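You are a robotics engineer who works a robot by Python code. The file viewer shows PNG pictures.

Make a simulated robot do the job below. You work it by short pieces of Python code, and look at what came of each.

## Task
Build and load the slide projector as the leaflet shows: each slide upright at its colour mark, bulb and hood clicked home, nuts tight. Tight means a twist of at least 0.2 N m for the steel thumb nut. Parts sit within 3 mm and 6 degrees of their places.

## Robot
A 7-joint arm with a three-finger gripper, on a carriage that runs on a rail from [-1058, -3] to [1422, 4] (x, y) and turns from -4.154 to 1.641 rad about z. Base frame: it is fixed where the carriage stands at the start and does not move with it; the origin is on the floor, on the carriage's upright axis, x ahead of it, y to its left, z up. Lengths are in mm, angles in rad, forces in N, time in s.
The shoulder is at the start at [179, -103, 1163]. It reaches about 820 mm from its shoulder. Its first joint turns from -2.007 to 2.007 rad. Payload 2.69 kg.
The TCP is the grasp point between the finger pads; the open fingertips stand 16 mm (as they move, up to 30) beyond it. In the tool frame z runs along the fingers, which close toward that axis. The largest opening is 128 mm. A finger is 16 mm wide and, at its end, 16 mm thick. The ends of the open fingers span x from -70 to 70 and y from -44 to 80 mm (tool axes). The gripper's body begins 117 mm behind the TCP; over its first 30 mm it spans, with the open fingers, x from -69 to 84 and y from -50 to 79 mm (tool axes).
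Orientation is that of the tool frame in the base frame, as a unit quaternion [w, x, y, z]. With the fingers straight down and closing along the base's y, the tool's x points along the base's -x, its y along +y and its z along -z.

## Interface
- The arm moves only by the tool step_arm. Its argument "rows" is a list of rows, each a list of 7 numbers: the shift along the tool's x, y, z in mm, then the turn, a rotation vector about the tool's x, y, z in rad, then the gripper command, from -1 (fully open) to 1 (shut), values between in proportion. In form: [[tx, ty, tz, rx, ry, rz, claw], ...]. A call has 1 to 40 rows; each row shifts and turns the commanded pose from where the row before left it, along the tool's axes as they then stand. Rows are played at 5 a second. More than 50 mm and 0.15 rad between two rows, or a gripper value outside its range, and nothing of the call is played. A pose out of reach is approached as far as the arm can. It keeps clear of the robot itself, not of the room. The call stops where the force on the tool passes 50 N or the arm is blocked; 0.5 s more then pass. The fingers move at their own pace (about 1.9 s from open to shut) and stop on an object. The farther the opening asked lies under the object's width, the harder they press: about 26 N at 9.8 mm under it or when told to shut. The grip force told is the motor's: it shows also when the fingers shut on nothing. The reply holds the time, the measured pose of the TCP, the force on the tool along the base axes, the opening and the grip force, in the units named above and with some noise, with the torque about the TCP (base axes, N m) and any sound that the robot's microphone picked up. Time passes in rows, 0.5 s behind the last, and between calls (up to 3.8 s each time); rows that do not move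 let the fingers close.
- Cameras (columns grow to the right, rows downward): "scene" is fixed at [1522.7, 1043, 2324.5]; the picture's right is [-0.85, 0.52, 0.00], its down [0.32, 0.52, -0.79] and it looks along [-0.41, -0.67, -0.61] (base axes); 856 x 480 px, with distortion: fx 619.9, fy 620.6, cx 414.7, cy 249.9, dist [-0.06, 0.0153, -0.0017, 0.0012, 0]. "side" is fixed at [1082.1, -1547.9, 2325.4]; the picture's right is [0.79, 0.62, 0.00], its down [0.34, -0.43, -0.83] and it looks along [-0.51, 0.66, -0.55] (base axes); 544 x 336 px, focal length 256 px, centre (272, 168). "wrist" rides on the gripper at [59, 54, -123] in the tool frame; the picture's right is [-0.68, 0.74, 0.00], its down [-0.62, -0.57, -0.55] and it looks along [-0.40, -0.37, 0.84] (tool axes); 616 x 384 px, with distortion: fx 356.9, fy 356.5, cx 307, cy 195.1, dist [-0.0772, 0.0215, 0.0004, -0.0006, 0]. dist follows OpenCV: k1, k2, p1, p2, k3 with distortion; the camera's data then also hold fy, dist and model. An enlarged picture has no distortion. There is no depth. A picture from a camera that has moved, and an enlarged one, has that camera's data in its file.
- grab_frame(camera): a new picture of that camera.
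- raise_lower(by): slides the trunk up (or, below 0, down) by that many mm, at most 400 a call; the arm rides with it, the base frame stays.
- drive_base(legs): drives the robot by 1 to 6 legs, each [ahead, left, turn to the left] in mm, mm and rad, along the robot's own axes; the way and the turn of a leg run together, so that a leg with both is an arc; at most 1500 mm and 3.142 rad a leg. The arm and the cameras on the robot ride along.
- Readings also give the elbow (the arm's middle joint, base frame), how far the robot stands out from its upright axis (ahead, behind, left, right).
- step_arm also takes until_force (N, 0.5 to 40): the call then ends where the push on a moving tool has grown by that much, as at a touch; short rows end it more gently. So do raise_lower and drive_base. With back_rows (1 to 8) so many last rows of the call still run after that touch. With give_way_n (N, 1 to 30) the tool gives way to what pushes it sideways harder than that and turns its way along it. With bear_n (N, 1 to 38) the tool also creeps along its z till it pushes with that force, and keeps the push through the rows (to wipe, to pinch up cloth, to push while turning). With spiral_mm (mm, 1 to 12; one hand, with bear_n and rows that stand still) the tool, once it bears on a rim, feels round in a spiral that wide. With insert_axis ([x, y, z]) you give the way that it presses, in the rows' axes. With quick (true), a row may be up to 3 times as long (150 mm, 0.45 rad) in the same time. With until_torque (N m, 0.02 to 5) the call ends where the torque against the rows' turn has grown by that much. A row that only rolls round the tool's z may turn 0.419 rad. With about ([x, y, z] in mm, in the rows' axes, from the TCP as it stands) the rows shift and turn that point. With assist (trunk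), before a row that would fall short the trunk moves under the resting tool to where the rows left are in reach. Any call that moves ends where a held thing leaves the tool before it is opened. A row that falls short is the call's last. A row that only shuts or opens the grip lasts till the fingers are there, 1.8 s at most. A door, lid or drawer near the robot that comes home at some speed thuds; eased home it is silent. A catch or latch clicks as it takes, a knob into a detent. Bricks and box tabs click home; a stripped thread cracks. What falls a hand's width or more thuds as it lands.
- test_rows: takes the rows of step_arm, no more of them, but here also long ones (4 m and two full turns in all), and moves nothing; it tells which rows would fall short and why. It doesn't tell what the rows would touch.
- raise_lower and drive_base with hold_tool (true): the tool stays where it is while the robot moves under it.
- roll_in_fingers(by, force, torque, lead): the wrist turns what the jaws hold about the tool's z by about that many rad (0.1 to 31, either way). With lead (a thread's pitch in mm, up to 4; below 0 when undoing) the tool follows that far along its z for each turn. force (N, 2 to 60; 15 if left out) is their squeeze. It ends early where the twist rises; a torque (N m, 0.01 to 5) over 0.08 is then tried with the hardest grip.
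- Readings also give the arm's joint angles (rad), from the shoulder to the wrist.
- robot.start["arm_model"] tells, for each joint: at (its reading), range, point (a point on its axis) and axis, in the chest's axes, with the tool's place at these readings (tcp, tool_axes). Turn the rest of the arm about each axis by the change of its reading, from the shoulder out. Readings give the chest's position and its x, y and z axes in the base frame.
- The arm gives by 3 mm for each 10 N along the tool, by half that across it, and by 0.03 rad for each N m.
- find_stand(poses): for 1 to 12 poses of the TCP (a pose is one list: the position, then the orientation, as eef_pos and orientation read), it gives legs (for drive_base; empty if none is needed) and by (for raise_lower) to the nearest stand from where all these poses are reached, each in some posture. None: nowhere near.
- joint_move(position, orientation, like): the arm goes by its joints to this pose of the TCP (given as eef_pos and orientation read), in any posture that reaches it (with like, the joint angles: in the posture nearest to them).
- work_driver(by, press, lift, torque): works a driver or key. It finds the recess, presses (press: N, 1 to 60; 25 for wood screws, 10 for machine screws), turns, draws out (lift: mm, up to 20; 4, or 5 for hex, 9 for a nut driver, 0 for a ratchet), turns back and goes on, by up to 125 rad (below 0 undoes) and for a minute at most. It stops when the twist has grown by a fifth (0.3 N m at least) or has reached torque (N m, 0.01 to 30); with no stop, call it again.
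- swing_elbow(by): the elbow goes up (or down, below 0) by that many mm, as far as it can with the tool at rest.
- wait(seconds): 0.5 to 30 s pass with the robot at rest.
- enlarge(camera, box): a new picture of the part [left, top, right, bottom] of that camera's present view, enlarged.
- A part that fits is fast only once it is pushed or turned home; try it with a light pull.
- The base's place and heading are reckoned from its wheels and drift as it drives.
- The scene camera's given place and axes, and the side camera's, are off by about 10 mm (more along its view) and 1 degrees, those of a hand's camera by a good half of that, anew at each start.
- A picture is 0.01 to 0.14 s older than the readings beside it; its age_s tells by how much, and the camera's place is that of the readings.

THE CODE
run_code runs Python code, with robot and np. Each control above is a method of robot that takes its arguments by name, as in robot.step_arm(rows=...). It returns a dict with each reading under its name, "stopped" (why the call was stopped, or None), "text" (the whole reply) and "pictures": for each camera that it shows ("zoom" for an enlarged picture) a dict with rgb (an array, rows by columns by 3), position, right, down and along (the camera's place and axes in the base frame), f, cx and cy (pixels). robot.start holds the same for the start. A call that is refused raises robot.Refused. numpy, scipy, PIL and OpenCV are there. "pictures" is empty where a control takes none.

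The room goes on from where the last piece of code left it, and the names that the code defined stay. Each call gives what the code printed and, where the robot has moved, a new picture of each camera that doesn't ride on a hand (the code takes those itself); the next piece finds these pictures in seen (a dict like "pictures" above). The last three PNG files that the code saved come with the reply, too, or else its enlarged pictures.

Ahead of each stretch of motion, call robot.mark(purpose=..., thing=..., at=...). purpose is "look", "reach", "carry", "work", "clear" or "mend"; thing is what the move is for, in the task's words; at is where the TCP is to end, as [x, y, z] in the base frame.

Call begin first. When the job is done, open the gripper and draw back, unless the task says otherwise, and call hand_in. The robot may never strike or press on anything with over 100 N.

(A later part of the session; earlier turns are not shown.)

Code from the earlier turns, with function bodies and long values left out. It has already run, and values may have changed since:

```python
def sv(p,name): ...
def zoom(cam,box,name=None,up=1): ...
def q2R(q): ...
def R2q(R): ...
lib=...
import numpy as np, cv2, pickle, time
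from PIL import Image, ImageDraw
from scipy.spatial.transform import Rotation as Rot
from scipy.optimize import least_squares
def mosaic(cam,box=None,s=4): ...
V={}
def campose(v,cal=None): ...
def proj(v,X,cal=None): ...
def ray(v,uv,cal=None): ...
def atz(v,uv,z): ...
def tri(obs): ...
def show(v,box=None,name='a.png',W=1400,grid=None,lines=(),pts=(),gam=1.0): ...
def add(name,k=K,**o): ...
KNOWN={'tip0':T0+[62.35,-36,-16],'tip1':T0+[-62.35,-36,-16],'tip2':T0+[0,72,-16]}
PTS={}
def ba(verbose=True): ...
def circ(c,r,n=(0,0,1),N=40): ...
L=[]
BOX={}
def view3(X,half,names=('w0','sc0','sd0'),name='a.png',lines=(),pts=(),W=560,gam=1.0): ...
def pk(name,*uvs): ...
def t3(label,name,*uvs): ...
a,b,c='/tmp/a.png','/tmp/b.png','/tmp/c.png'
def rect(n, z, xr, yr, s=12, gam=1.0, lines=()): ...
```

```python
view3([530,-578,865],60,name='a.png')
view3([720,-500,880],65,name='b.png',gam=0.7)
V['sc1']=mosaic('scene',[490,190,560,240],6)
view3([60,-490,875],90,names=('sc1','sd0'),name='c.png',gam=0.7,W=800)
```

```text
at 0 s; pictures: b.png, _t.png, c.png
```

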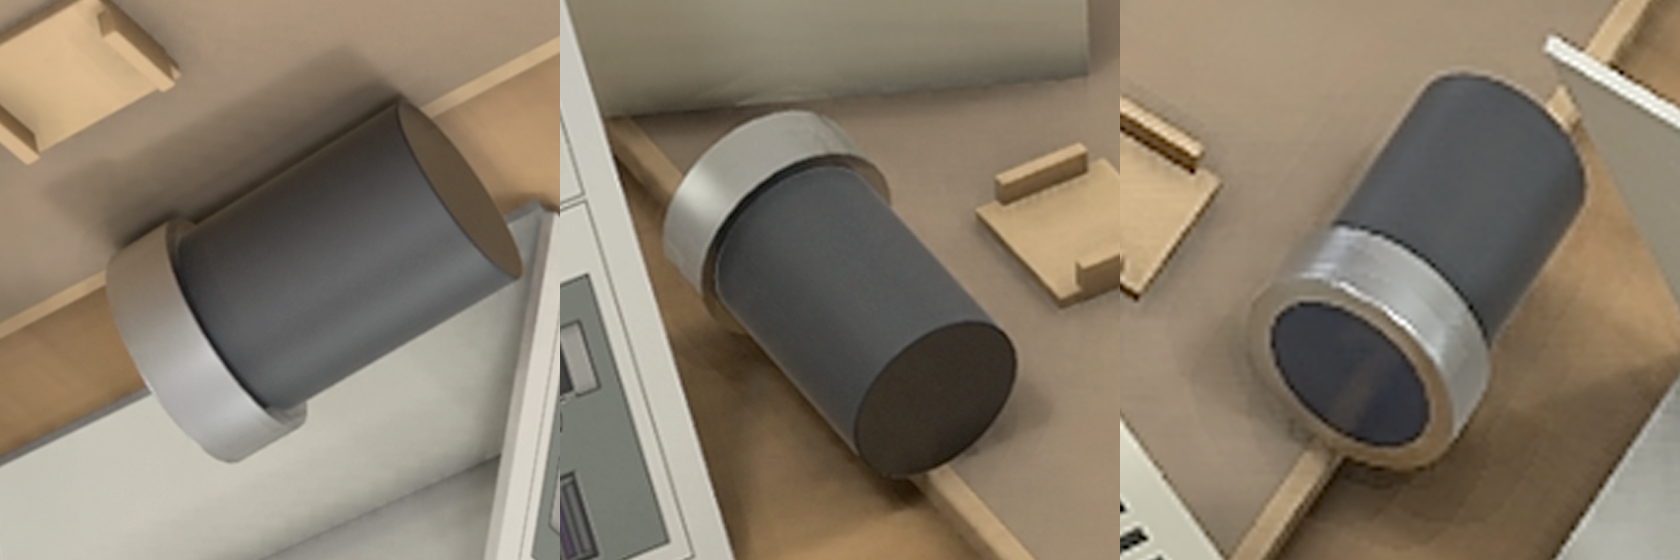

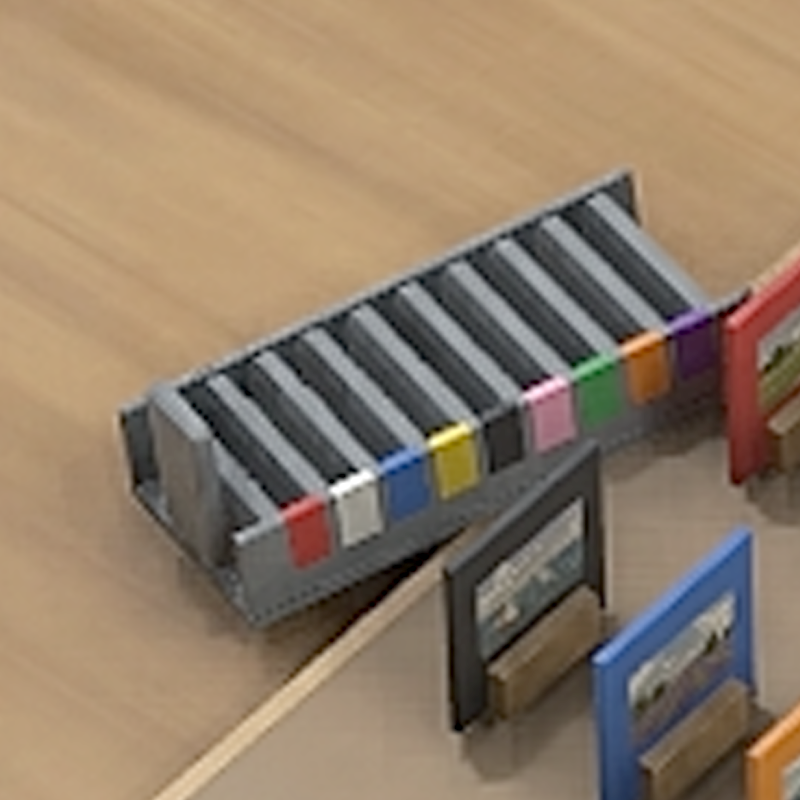

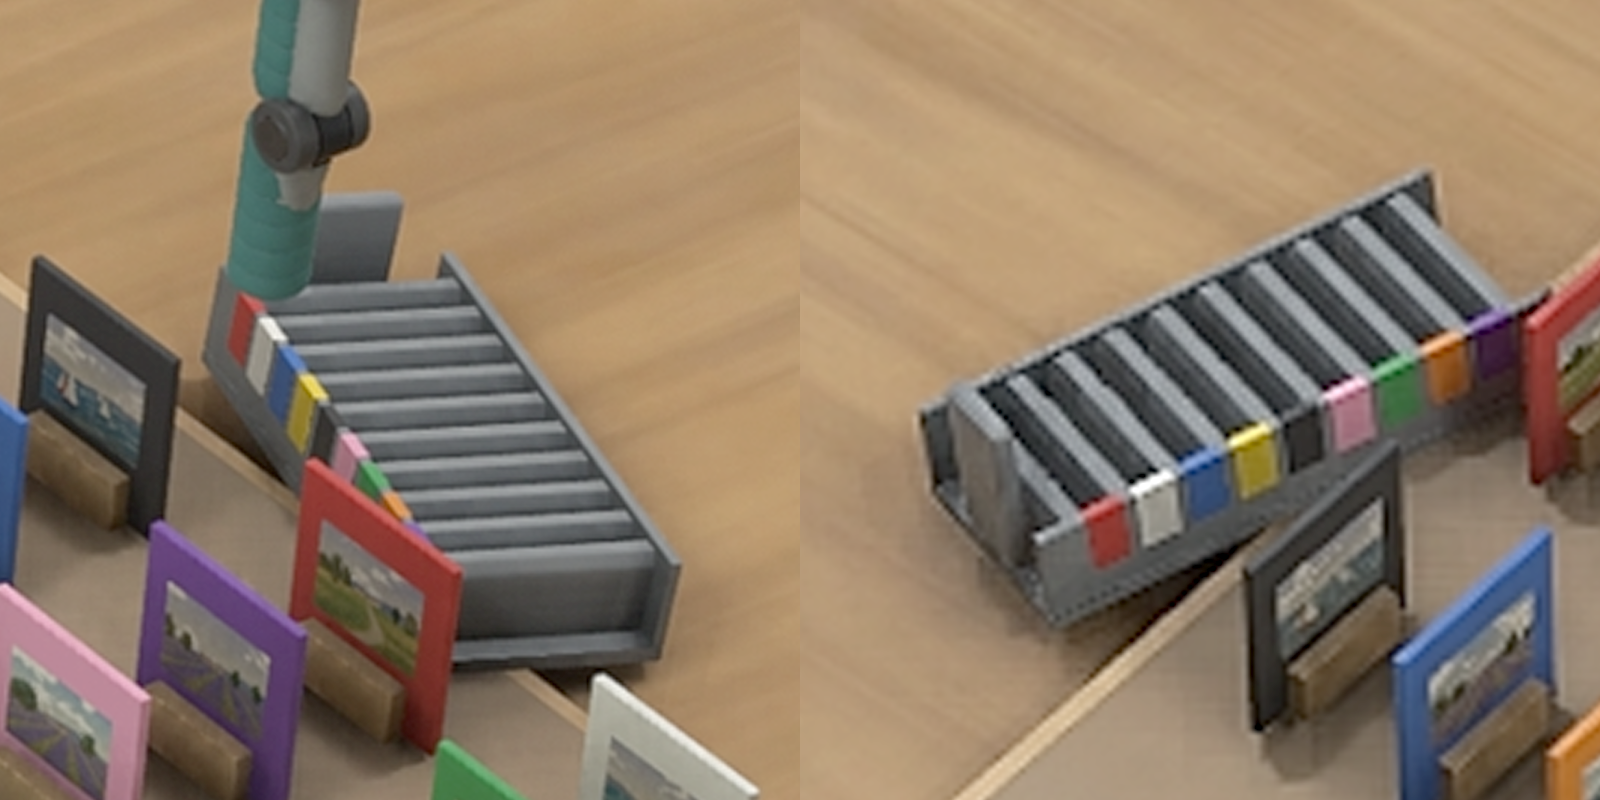

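```python
src=lib[lib.index('def show'):].replace("im.save(name); return k","\n    if name is None: return im\n    im.save(name); return k").replace("    \n    if name","    if name")
exec(src)
def view3(X,half,names=('w0','sc0','sd0'),name='a.png',lines=(),pts=(),W=560,gam=1.0):
    ims=[];BOX[name]=[]
    for n in names:
        v=V[n];uv=proj(v,X);P,R=campose(v);h=half*v['f']/((np.array(X)-P)@R[:,2])
        b=np.array([uv[0]-h,uv[1]-h,uv[0]+h,uv[1]+h]);BOX[name].append((n,b,W))
        ims.append(np.array(show(v,b,None,(W+0.01)/0.72,lines=lines,pts=pts,gam=gam).resize((W,W))))
    Image.fromarray(np.hstack(ims)).save(name)
t3('lens rear c','b.png',(459,191),(936,399))
t3('mag red far top','c.png',(444,257),(921,414))
t3('mag purple far top','c.png',(678,563),(1430,172))
t3('mag red near top','c.png',(221,270),(1040,537))
t3('mag red near bot','c.png',(204,357),(1059,622))
t3('tab far top','c.png',(399,196),(956,385))
t3('red mark','c.png',(250,301),(1104,501))
t3('yellow mark','c.png',(315,386),(1250,429))
t3('green mark','c.png',(376,472),(1395,362))
view3([530,-578,865],55,name='a.png')
view3([440,-605,865],50,name='b.png')
view3([325,-431,915],60,name='c.png',gam=0.6)
```

```text
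lens rear c [ 721.61 -453.11  878.56] [0.43, 0.43]
mag red far top [  12.46 -530.79  872.93] [0.13, 0.13]
mag purple far top [  54.12 -404.26  878.66] [0.88, 0.88]
mag red near top [  64.77 -547.09  879.68] [0.58, 0.58]
mag red near bot [  68.08 -546.76  856.29] [0.3, 0.3]
tab far top [  26.75 -533.29  893.12] [0.52, 0.52]
red mark [  69.54 -531.51  881.67] [0.35, 0.35]
yellow mark [  80.68 -495.74  883.08] [0.04, 0.04]
green mark [  92.87 -460.73  884.65] [0.34, 0.34]
at 0 s; pictures: a.png, b.png, c.png
```

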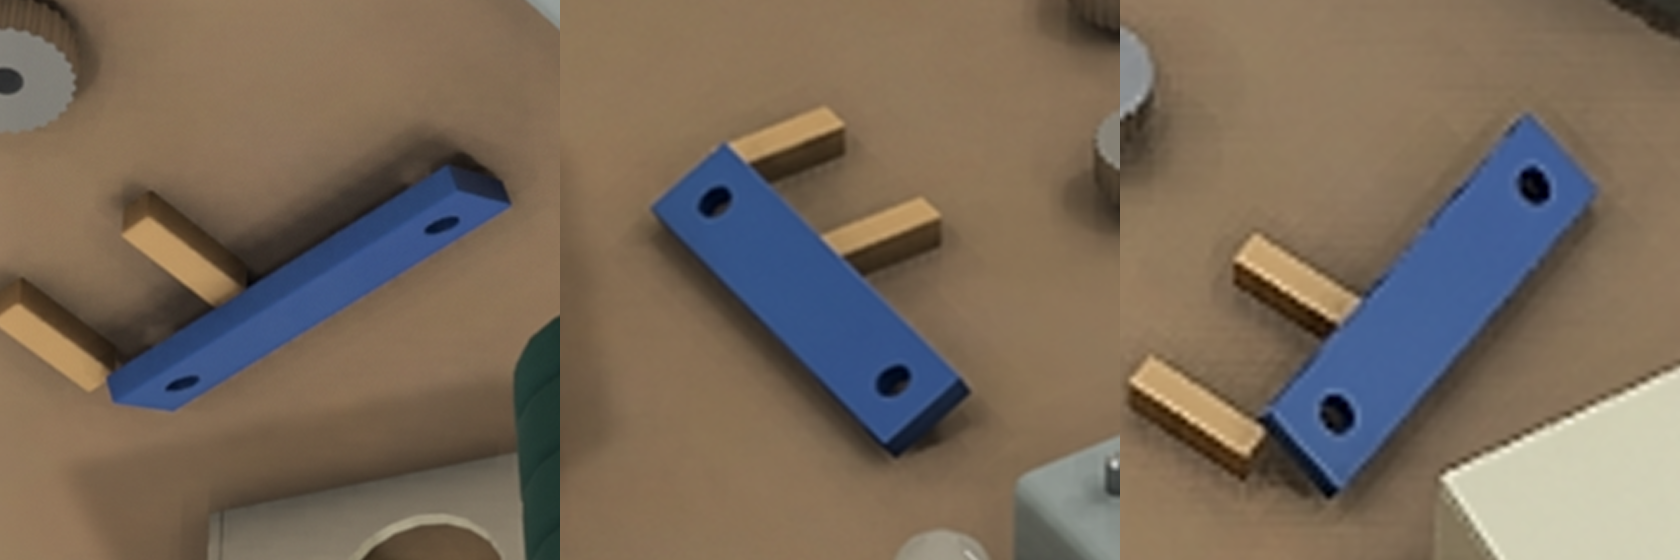

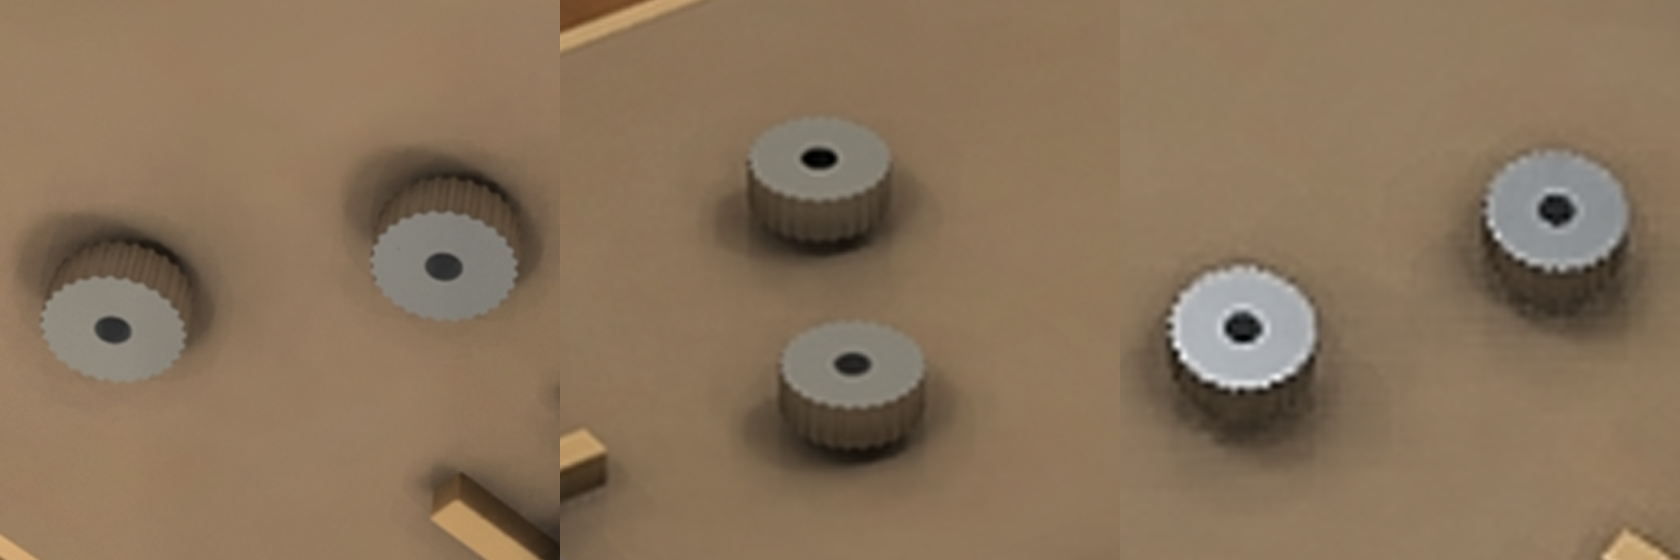

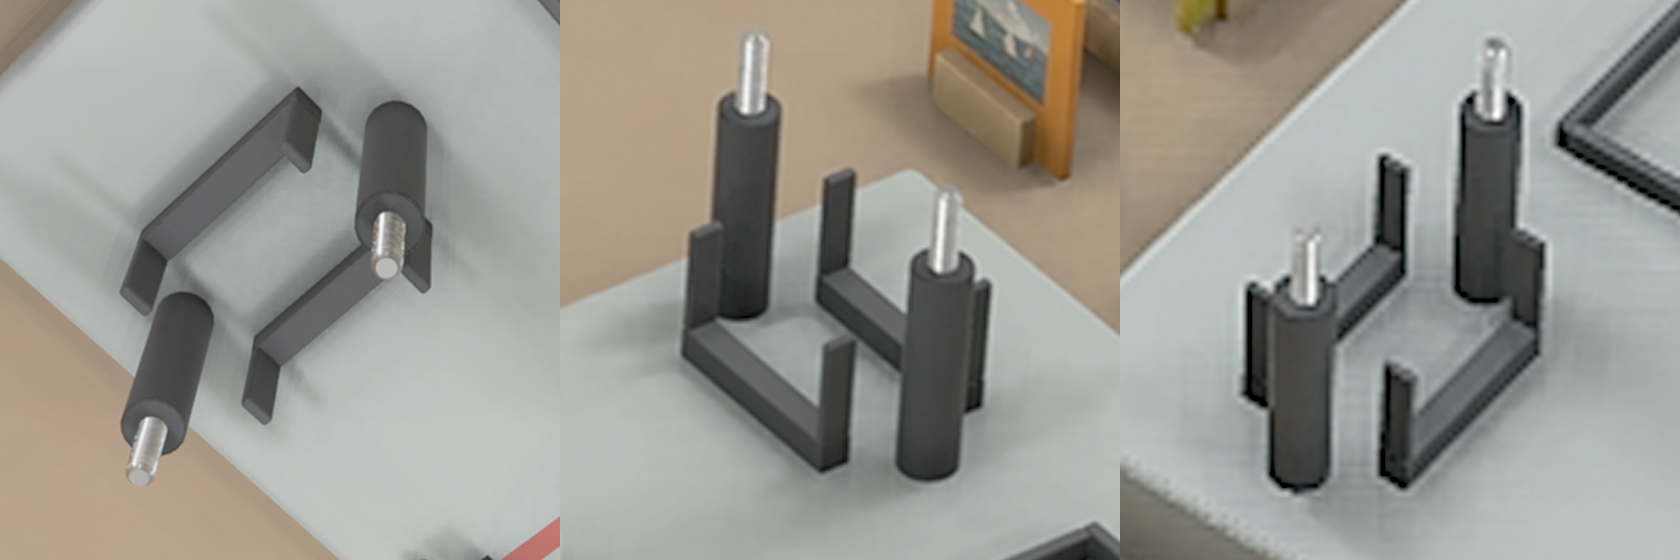

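```python
R0=np.diag([-1.,1,-1])
def Rz(a): return Rot.from_euler('z',a,degrees=True).as_matrix()
def Rt(yaw): return Rz(yaw)@R0
def pose(p,yaw): return [float(x) for x in p]+R2q(Rt(yaw))
keys=[pose([620,-338,915],-30),pose([694,-337,915],-30),pose([658,-629,940],-55),pose([658,-629,1000],-55),pose([722,-490,890],-90),pose([426,-633,885],-30),pose([55,-475,885],-90),pose([124,-518,920],-30),pose([384,-321,960],-30),pose([325,-466,1000],-30),pose([124,-325,920],-30)]
print(robot.find_stand(poses=keys)['text'])
AM=robot.start['arm_model']
def fk(q):
    R=np.eye(3);t=np.zeros(3);pts=[]
    for i in range(7):
        a=np.array(AM['axis'][i]);p=np.array(AM['point'][i]);Ri=Rot.from_rotvec(a/np.linalg.norm(a)*(q[i]-AM['at'][i])).as_matrix()
        pts.append(R@p+t); t=R@(p-Ri@p)+t; R=R@Ri
    return R@np.array(AM['tcp'])+t,R@np.array(AM['tool_axes']).T,pts
lo,hi=np.array(AM['range']).T
def ik(p,R,stand,q0):
    C=Rz(stand[1]);pl=C.T@(np.array(p)-[stand[0],0,1183.3]);Rl=C.T@R
    def r(q):
        t,Rq,_=fk(q);return np.r_[t-pl,300*Rot.from_matrix(Rl.T@Rq).as_rotvec(),0.3*(q-q0)]
    s=least_squares(r,np.clip(q0,lo+1e-3,hi-1e-3),bounds=(lo,hi));return s.x,np.linalg.norm(s.fun[:6])
for stand in [(400,-90),(420,-70),(430,0)]:
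    print(stand)
    for k in keys:
        q0=np.array(AM['at']);q0[0]+=np.radians(stand[1])+0.5
        q,e=ik(k[:3],q2R(k[3:]),stand,q0);print(k[:3],q,round(e,1))
```

```text
legs: [[372.3, 1.0, 0.0], [0.0, 0.0, -0.524]]
by: 0.0
(400, -90)
[620.0, -338.0, 915.0] [-1.11  0.75  0.47  2.56 -0.03  0.13 -0.72] 0.0
[694.0, -337.0, 915.0] [-1.17  0.57  0.53  2.38 -0.07  0.27 -0.51] 0.0
[658.0, -629.0, 940.0] [-0.61  0.25  0.97  1.18 -0.32  1.17 -0.57] 0.0
[658.0, -629.0, 1000.0] [-0.59  0.22  0.87  1.11 -0.39  1.37 -0.63] 0.0
[722.0, -490.0, 890.0] [-1.02  0.52  0.85  1.72 -0.17  0.67  0.32] 0.0
[426.0, -633.0, 885.0] [-0.34  0.4   0.94  1.53 -0.2   0.79 -1.31] 0.0
[55.0, -475.0, 885.0] [ 0.11  0.8   0.92  1.58 -0.19  0.75 -1.1 ] 0.0
[124.0, -518.0, 920.0] [ 0.11  0.6   0.78  1.7  -0.2   0.77 -1.95] 0.0
[384.0, -321.0, 960.0] [-0.9   1.6   0.27  2.57 -0.09  0.36 -1.84] 0.0
[325.0, -466.0, 1000.0] [-0.21  0.62  0.27  2.25 -0.18  0.71 -1.64] 0.0
[124.0, -325.0, 920.0] [ 0.12  1.04  0.54  2.31 -0.09  0.35 -2.3 ] 0.0
(420, -70)
[620.0, -338.0, 915.0] [-0.8   0.99  0.47  2.57 -0.03  0.12 -0.91] 0.0
[694.0, -337.0, 915.0] [-0.79  0.66  0.5   2.48 -0.05  0.19 -0.62] 0.0
[658.0, -629.0, 940.0] [-0.23  0.29  0.93  1.27 -0.3   1.11 -0.62] 0.0
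[658.0, -629.0, 1000.0] [-0.21  0.26  0.83  1.21 -0.37  1.31 -0.68] 0.0
[722.0, -490.0, 890.0] [-0.65  0.59  0.81  1.81 -0.15  0.6   0.25] 0.0
[426.0, -633.0, 885.0] [ 0.07  0.41  0.95  1.5  -0.21  0.8  -1.39] 0.0
[55.0, -475.0, 885.0] [ 0.56  0.71  0.98  1.42 -0.22  0.86 -1.15] 0.0
[124.0, -518.0, 920.0] [ 0.55  0.55  0.84  1.57 -0.22  0.86 -2.02] 0.0
[384.0, -321.0, 960.0] [-0.35  1.53  0.27  2.57 -0.09  0.36 -1.97] 0.0
[325.0, -466.0, 1000.0] [ 0.21  0.63  0.31  2.19 -0.19  0.74 -1.73] 0.0
[124.0, -325.0, 920.0] [ 0.56  0.97  0.58  2.18 -0.11  0.44 -2.34] 0.0
(430, 0)
[620.0, -338.0, 915.0] [ 0.73  0.78  0.49  2.51 -0.04  0.17 -1.03] 0.0
[694.0, -337.0, 915.0] [ 0.62  0.65  0.52  2.41 -0.06  0.25 -0.81] 0.0
[658.0, -629.0, 940.0] [ 1.16  0.2   1.08  0.92 -0.38  1.34 -0.77] 0.0
[658.0, -629.0, 1000.0] [ 1.19  0.16  1.01  0.83 -0.46  1.55 -0.85] 0.0
[722.0, -490.0, 890.0] [ 0.73  0.55  0.87  1.67 -0.18  0.7   0.11] 0.0
[426.0, -633.0, 885.0] [ 1.47  0.27  1.13  1.07 -0.3   1.1  -1.51] 0.0
[55.0, -475.0, 885.0] [ 1.95  0.47  1.21  0.89 -0.34  1.22 -1.19] 0.0
[124.0, -518.0, 920.0] [ 1.93  0.34  1.06  1.07 -0.33  1.19 -2.07] 0.0
[384.0, -321.0, 960.0] [ 1.39  0.86  0.27  2.57 -0.09  0.36 -1.82] 0.0
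[325.0, -466.0, 1000.0] [ 1.53  0.55  0.48  1.88 -0.24  0.91 -1.79] 0.0
[124.0, -325.0, 920.0] [ 1.87  0.78  0.7   1.88 -0.17  0.64 -2.28] 0.0
at 0 s; pictures: scene, side
```

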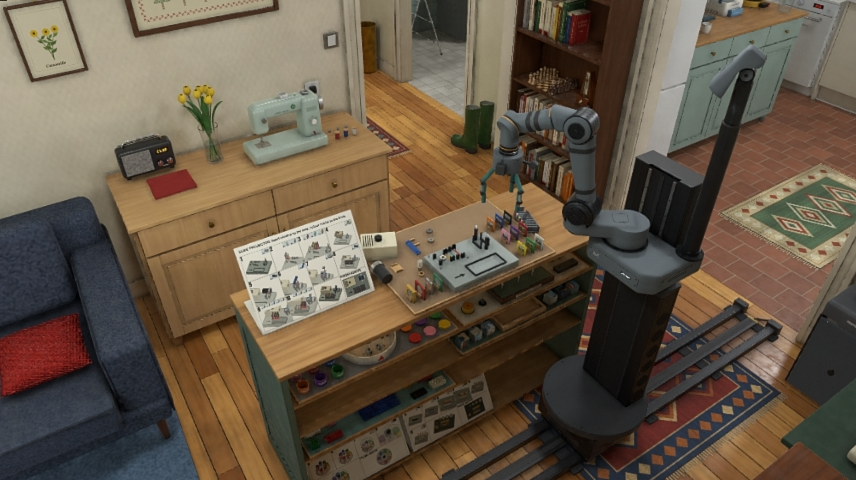

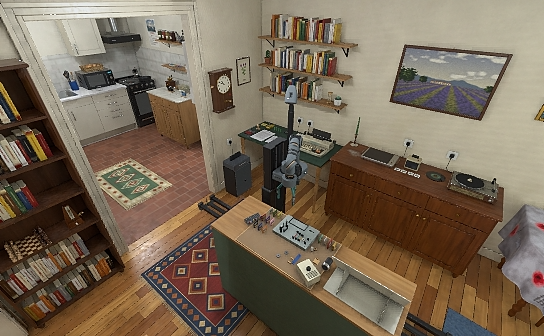

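```python
def ik2(p,R,stand,q0):
    C=Rz(stand[1]);pl=C.T@(np.array(p)-[stand[0],0,1183.3+stand[2]]);Rl=C.T@R
    def r(q):
        t,Rq,_=fk(q);return np.r_[t-pl,300*Rot.from_matrix(Rl.T@Rq).as_rotvec(),0.3*(q-q0)]
    s=least_squares(r,np.clip(q0,lo+1e-3,hi-1e-3),bounds=(lo,hi));return s.x,np.linalg.norm(s.fun[:6])
for stand in [(372,-30,0),(372,-30,-60),(330,-30,-40),(300,-30,0)]:
    print(stand)
    for k in keys:
        q0=np.array(AM['at']);q0[0]+=np.radians(stand[1])+0.5
        q,e=ik2(k[:3],q2R(k[3:]),stand,q0);print(k[:3],q,round(e,1))
```

```text
(372, -30, 0)
[620.0, -338.0, 915.0] [ 0.04  0.73  0.49  2.51 -0.04  0.16 -0.81] 0.0
[694.0, -337.0, 915.0] [-0.04  0.57  0.54  2.36 -0.07  0.29 -0.61] 0.0
[658.0, -629.0, 940.0] [ 0.52  0.21  1.04  1.01 -0.36  1.28 -0.65] 0.0
[658.0, -629.0, 1000.0] [ 0.54  0.18  0.96  0.93 -0.43  1.49 -0.71] 0.0
[722.0, -490.0, 890.0] [ 0.1   0.51  0.87  1.65 -0.18  0.71  0.25] 0.0
[426.0, -633.0, 885.0] [ 0.79  0.34  1.02  1.34 -0.24  0.92 -1.37] 0.0
[55.0, -475.0, 885.0] [ 1.24  0.67  1.    1.38 -0.23  0.89 -1.1 ] 0.0
[124.0, -518.0, 920.0] [ 1.22  0.51  0.87  1.5  -0.24  0.9  -1.97] 0.0
[384.0, -321.0, 960.0] [ 0.4   1.33  0.27  2.57 -0.09  0.36 -1.82] 0.0
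[325.0, -466.0, 1000.0] [ 0.88  0.59  0.36  2.1  -0.21  0.79 -1.67] 0.0
[124.0, -325.0, 920.0] [ 1.21  0.93  0.59  2.17 -0.11  0.44 -2.26] 0.0
(372, -30, -60)
[620.0, -338.0, 915.0] [ 0.15  0.57  0.23  2.51 -0.12  0.47 -0.83] 0.0
[694.0, -337.0, 915.0] [ 0.03  0.47  0.32  2.34 -0.14  0.56 -0.64] 0.0
[658.0, -629.0, 940.0] [ 0.54  0.18  0.96  0.93 -0.43  1.49 -0.71] 0.0
[658.0, -629.0, 1000.0] [ 0.59  0.12  0.93  0.73 -0.56  1.78 -0.82] 0.0
[722.0, -490.0, 890.0] [ 0.13  0.47  0.73  1.65 -0.23  0.89  0.21] 0.0
[426.0, -633.0, 885.0] [ 0.81  0.32  0.89  1.33 -0.29  1.08 -1.42] 0.0
[55.0, -475.0, 885.0] [ 1.26  0.64  0.86  1.39 -0.28  1.04 -1.13] 0.0
[124.0, -518.0, 920.0] [ 1.25  0.47  0.74  1.47 -0.29  1.09 -2.02] 0.0
[384.0, -321.0, 960.0] [ 0.57  1.11 -0.03  2.57 -0.18  0.7  -1.86] 0.0
[325.0, -466.0, 1000.0] [ 0.92  0.52  0.23  2.01 -0.29  1.06 -1.73] 0.0
[124.0, -325.0, 920.0] [ 1.3   0.81  0.38  2.18 -0.17  0.67 -2.29] 0.0
(330, -30, -40)
[620.0, -338.0, 915.0] [ 0.05  0.55  0.35  2.43 -0.11  0.42 -0.71] 0.0
[694.0, -337.0, 915.0] [-0.03  0.43  0.44  2.24 -0.14  0.54 -0.54] 0.0
[658.0, -629.0, 940.0] [ 0.52  0.13  1.08  0.77 -0.45  1.55 -0.66] 0.0
[658.0, -629.0, 1000.0] [ 0.57  0.06  1.07  0.52 -0.6   1.88 -0.79] 0.0
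[722.0, -490.0, 890.0] [ 0.11  0.42  0.83  1.53 -0.24  0.91  0.29] 0.0
[426.0, -633.0, 885.0] [ 0.74  0.31  0.93  1.33 -0.27  1.03 -1.33] 0.0
[55.0, -475.0, 885.0] [ 1.15  0.72  0.84  1.53 -0.23  0.89 -1.06] 0.0
[124.0, -518.0, 920.0] [ 1.16  0.52  0.72  1.61 -0.25  0.95 -1.93] 0.0
[384.0, -321.0, 960.0] [ 0.34  1.24  0.07  2.57 -0.15  0.58 -1.72] 0.0
[325.0, -466.0, 1000.0] [ 0.83  0.53  0.24  2.08 -0.25  0.95 -1.61] 0.0
[124.0, -325.0, 920.0] [ 1.2   0.87  0.39  2.31 -0.13  0.51 -2.21] 0.0
(300, -30, 0)
[620.0, -338.0, 915.0] [-0.03  0.58  0.53  2.36 -0.07  0.29 -0.61] 0.0
[694.0, -337.0, 915.0] [-0.08  0.42  0.61  2.15 -0.11  0.44 -0.46] 0.0
[658.0, -629.0, 940.0] [ 0.51  0.09  1.22  0.62 -0.46  1.55 -0.61] 0.0
[658.0, -629.0, 1000.0] [ 0.56  0.02  1.22  0.36 -0.61  1.89 -0.75] 0.0
[722.0, -490.0, 890.0] [ 0.09  0.38  0.97  1.42 -0.23  0.88  0.35] 0.0
[426.0, -633.0, 885.0] [ 0.7   0.31  1.03  1.31 -0.25  0.94 -1.25] 0.0
[55.0, -475.0, 885.0] [ 1.06  0.79  0.9   1.61 -0.19  0.73 -0.99] 0.0
[124.0, -518.0, 920.0] [ 1.08  0.56  0.78  1.69 -0.2   0.77 -1.84] 0.0
[384.0, -321.0, 960.0] [ 0.15  1.34  0.27  2.57 -0.09  0.36 -1.58] 0.0
[325.0, -466.0, 1000.0] [ 0.74  0.56  0.33  2.16 -0.2   0.76 -1.5 ] 0.0
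[124.0, -325.0, 920.0] [ 1.05  1.02  0.51  2.37 -0.08  0.3  -2.15] 0.0
at 0 s; pictures: none, as the robot has not moved
```

```python
V['sc2']=mosaic('scene',[225,200,395,340],3); V['sd2']=mosaic('side',[305,235,425,336],3)
view3([880,-420,960],260,names=('sc2','sd2'),name='a.png',W=800)
```

```text
at 0 s; pictures: a.png
```

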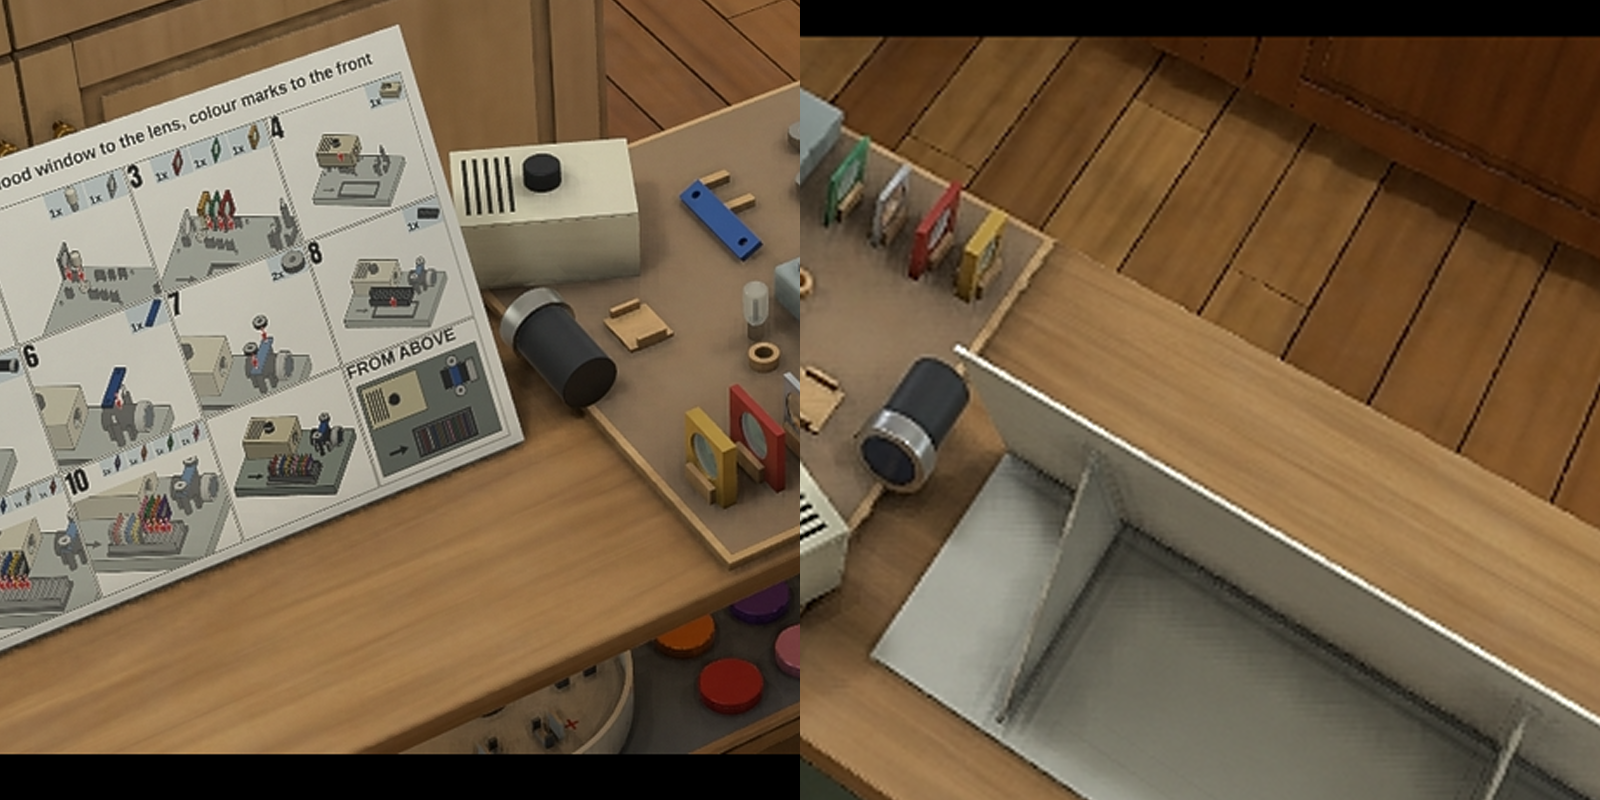

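```python
t3('leaf top','a.png',(399,26),(956,347))
t3('leaf bot','a.png',(524,441),(1009,452))
print(atz(V['sd2'],pk('a.png',(871,655))['sd2'],851))
```

```text
leaf top [ 775.38 -600.09 1111.72] [0.07, 0.07]
leaf bot [ 776.81 -451.38  850.8 ] [1.16, 1.16]
[ 775.94 -642.48  851.  ]
at 0 s; pictures: none, as the robot has not moved
```

```python
robot.mark(purpose='reach',thing='mirror',at=[617,-338,915])
r=robot.drive_base(legs=[[355,0,0]]);print(r['text'])
r=robot.drive_base(legs=[[0,0,-0.55]],hold_tool=True);print(r['text'])
r=robot.raise_lower(by=-40);print(r['text'])
```

```text
time: 2.4
eef_pos: [656.8, -350.5, 1132.2]
orientation: [0.001, -0.001, 1.0, -0.001]
force: [0.6, 0.0, 0.7]
ft_torque: [-0.03, -0.07, 0.02]
grip_width: 127.9
grip_force: 0.1
joint angles: [0.714, 0.41, 0.044, 1.918, -0.398, 1.395, -1.52]
elbow: [559.6, -143.0, 1468.0]
trunk travel left (down, up): [-800.0, 190.0]
robot x, y, heading: [360.8, 1.6, 0.002]
stands out: [1272.0, 1628.0, 226.0, 403.0]
chest position: [358.6, 0.3, 1183.7]
chest axes: [[1.0, 0.0015, 0.0011], [-0.0015, 1.0, 0.0], [-0.0011, 0.0, 1.0]]
time: 7.4
eef_pos: [661.5, -348.9, 1130.7]
orientation: [0.0, 0.0, 1.0, -0.001]
force: [-0.3, -0.2, -0.3]
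ft_torque: [-0.04, -0.01, 0.01]
grip_width: 127.9
grip_force: 0.1
joint angles: [0.255, 0.176, -0.052, 2.03, -0.391, 1.374, -1.365]
elbow: [531.4, -161.5, 1473.8]
trunk travel left (down, up): [-800.0, 190.0]
robot x, y, heading: [357.2, 0.2, -0.546]
stands out: [1149.0, 1454.0, 766.0, 952.0]
chest position: [360.8, -0.8, 1181.8]
chest axes: [[0.8553, -0.5181, 0.0], [0.5181, 0.8553, -0.0001], [0.0001, 0.0001, 1.0]]
time: 8.4
eef_pos: [659.5, -348.3, 1094.0]
orientation: [0.0, 0.0, 1.0, -0.001]
force: [0.2, -0.7, 0.9]
ft_torque: [0.04, 0.0, 0.01]
grip_width: 127.9
grip_force: 0.0
joint angles: [0.253, 0.178, -0.051, 2.033, -0.387, 1.367, -1.363]
elbow: [534.7, -158.8, 1432.2]
trunk travel left (down, up): [-760.0, 230.0]
robot x, y, heading: [357.2, 0.2, -0.546]
stands out: [1149.0, 1454.0, 766.0, 951.0]
chest position: [360.6, -0.2, 1144.5]
chest axes: [[0.8554, -0.518, 0.0001], [0.518, 0.8554, 0.0], [-0.0001, 0.0001, 1.0]]
at 8 s; pictures: scene, side
```

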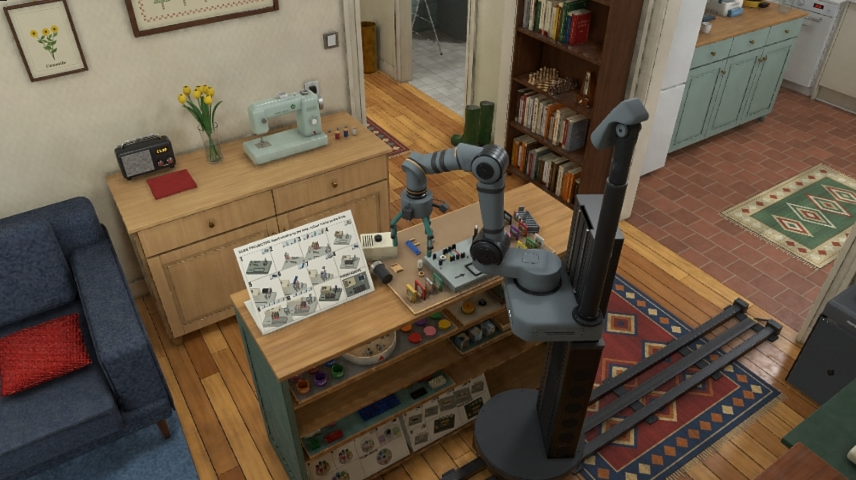

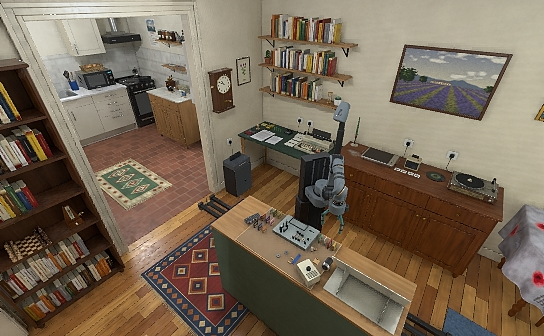

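```python
for i in range(3):
    g=robot.grab_frame(camera='wrist');print(g['text'],g['pictures']['wrist']['position'])
V['w1']=mosaic('wrist',None,4)
show('w1',None,'a.png',1600,pts=[PTS[n] for n in PTS if not n.startswith('tip')])
```

```text
taken [ 601.1 -294.  1213.7]
taken [ 601.1 -294.  1213.7]
taken [ 601.1 -294.  1213.7]
at 8 s; pictures: a.png
```

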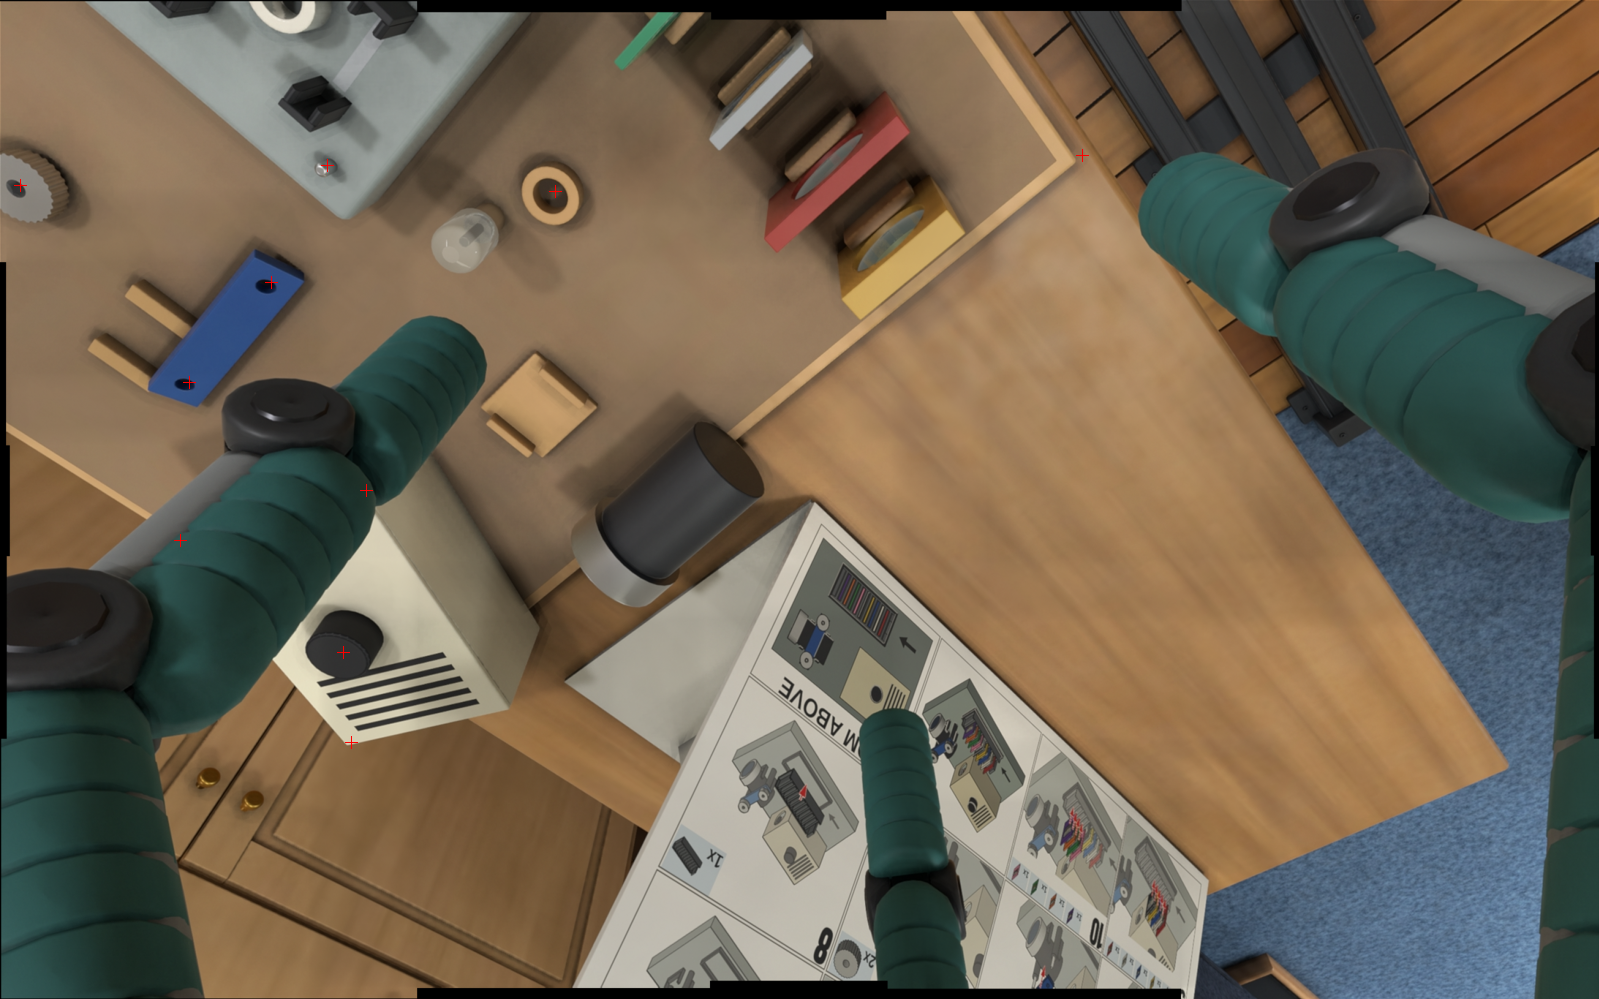

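```python
rect('w0',887.3,[275,535],[-490,-275],5.5,0.6).save('a.png')
view3([325,-431,915],60,name='/tmp/c.png',gam=0.6);c='/tmp/c.png'
t3('postF top',c,(389,222),(944,266),(1490,110))
t3('postB top',c,(154,427),(750,108),(1304,298))
t3('upright -x front',c,(298,156),(983,283),(1393,161))
t3('upright -x back',c,(138,300),(839,174),(1256,286))
t3('upright +x back',c,(257,409),(706,226),(1399,368))
t3('upright +x front',c,(421,282),(839,342),(1529,234))
view3([480,-431,895],70,name='/tmp/c.png',gam=0.6)
t3('grey back guide top outer +x',c,(327,466),(626,250),(1512,402))
t3('red front guide top',c,(286,120),(1103,228),(1284,60))
rect('w0',906.5,[110,235],[-560,-400],6,0.8).save('b.png')
```

```text
postF top [ 324.15 -397.72  938.87] [0.36, 0.27, 0.19]
postB top [ 324.76 -465.9   938.45] [0.39, 0.44, 0.33]
upright -x front [ 306.09 -407.31  920.65] [0.77, 1.0, 0.82]
upright -x back [ 306.28 -455.62  920.41] [1.06, 0.64, 1.2]
upright +x back [ 342.47 -455.38  920.29] [0.68, 0.63, 0.2]
upright +x front [ 343.08 -407.35  920.88] [0.76, 0.28, 0.95]
grey back guide top outer +x [ 527.81 -455.14  907.64] [1.26, 0.76, 0.84]
red front guide top [ 427.3  -397.54  912.5 ] [5.33, 2.79, 4.8]
at 8 s; pictures: a.png, c.png, b.png
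```

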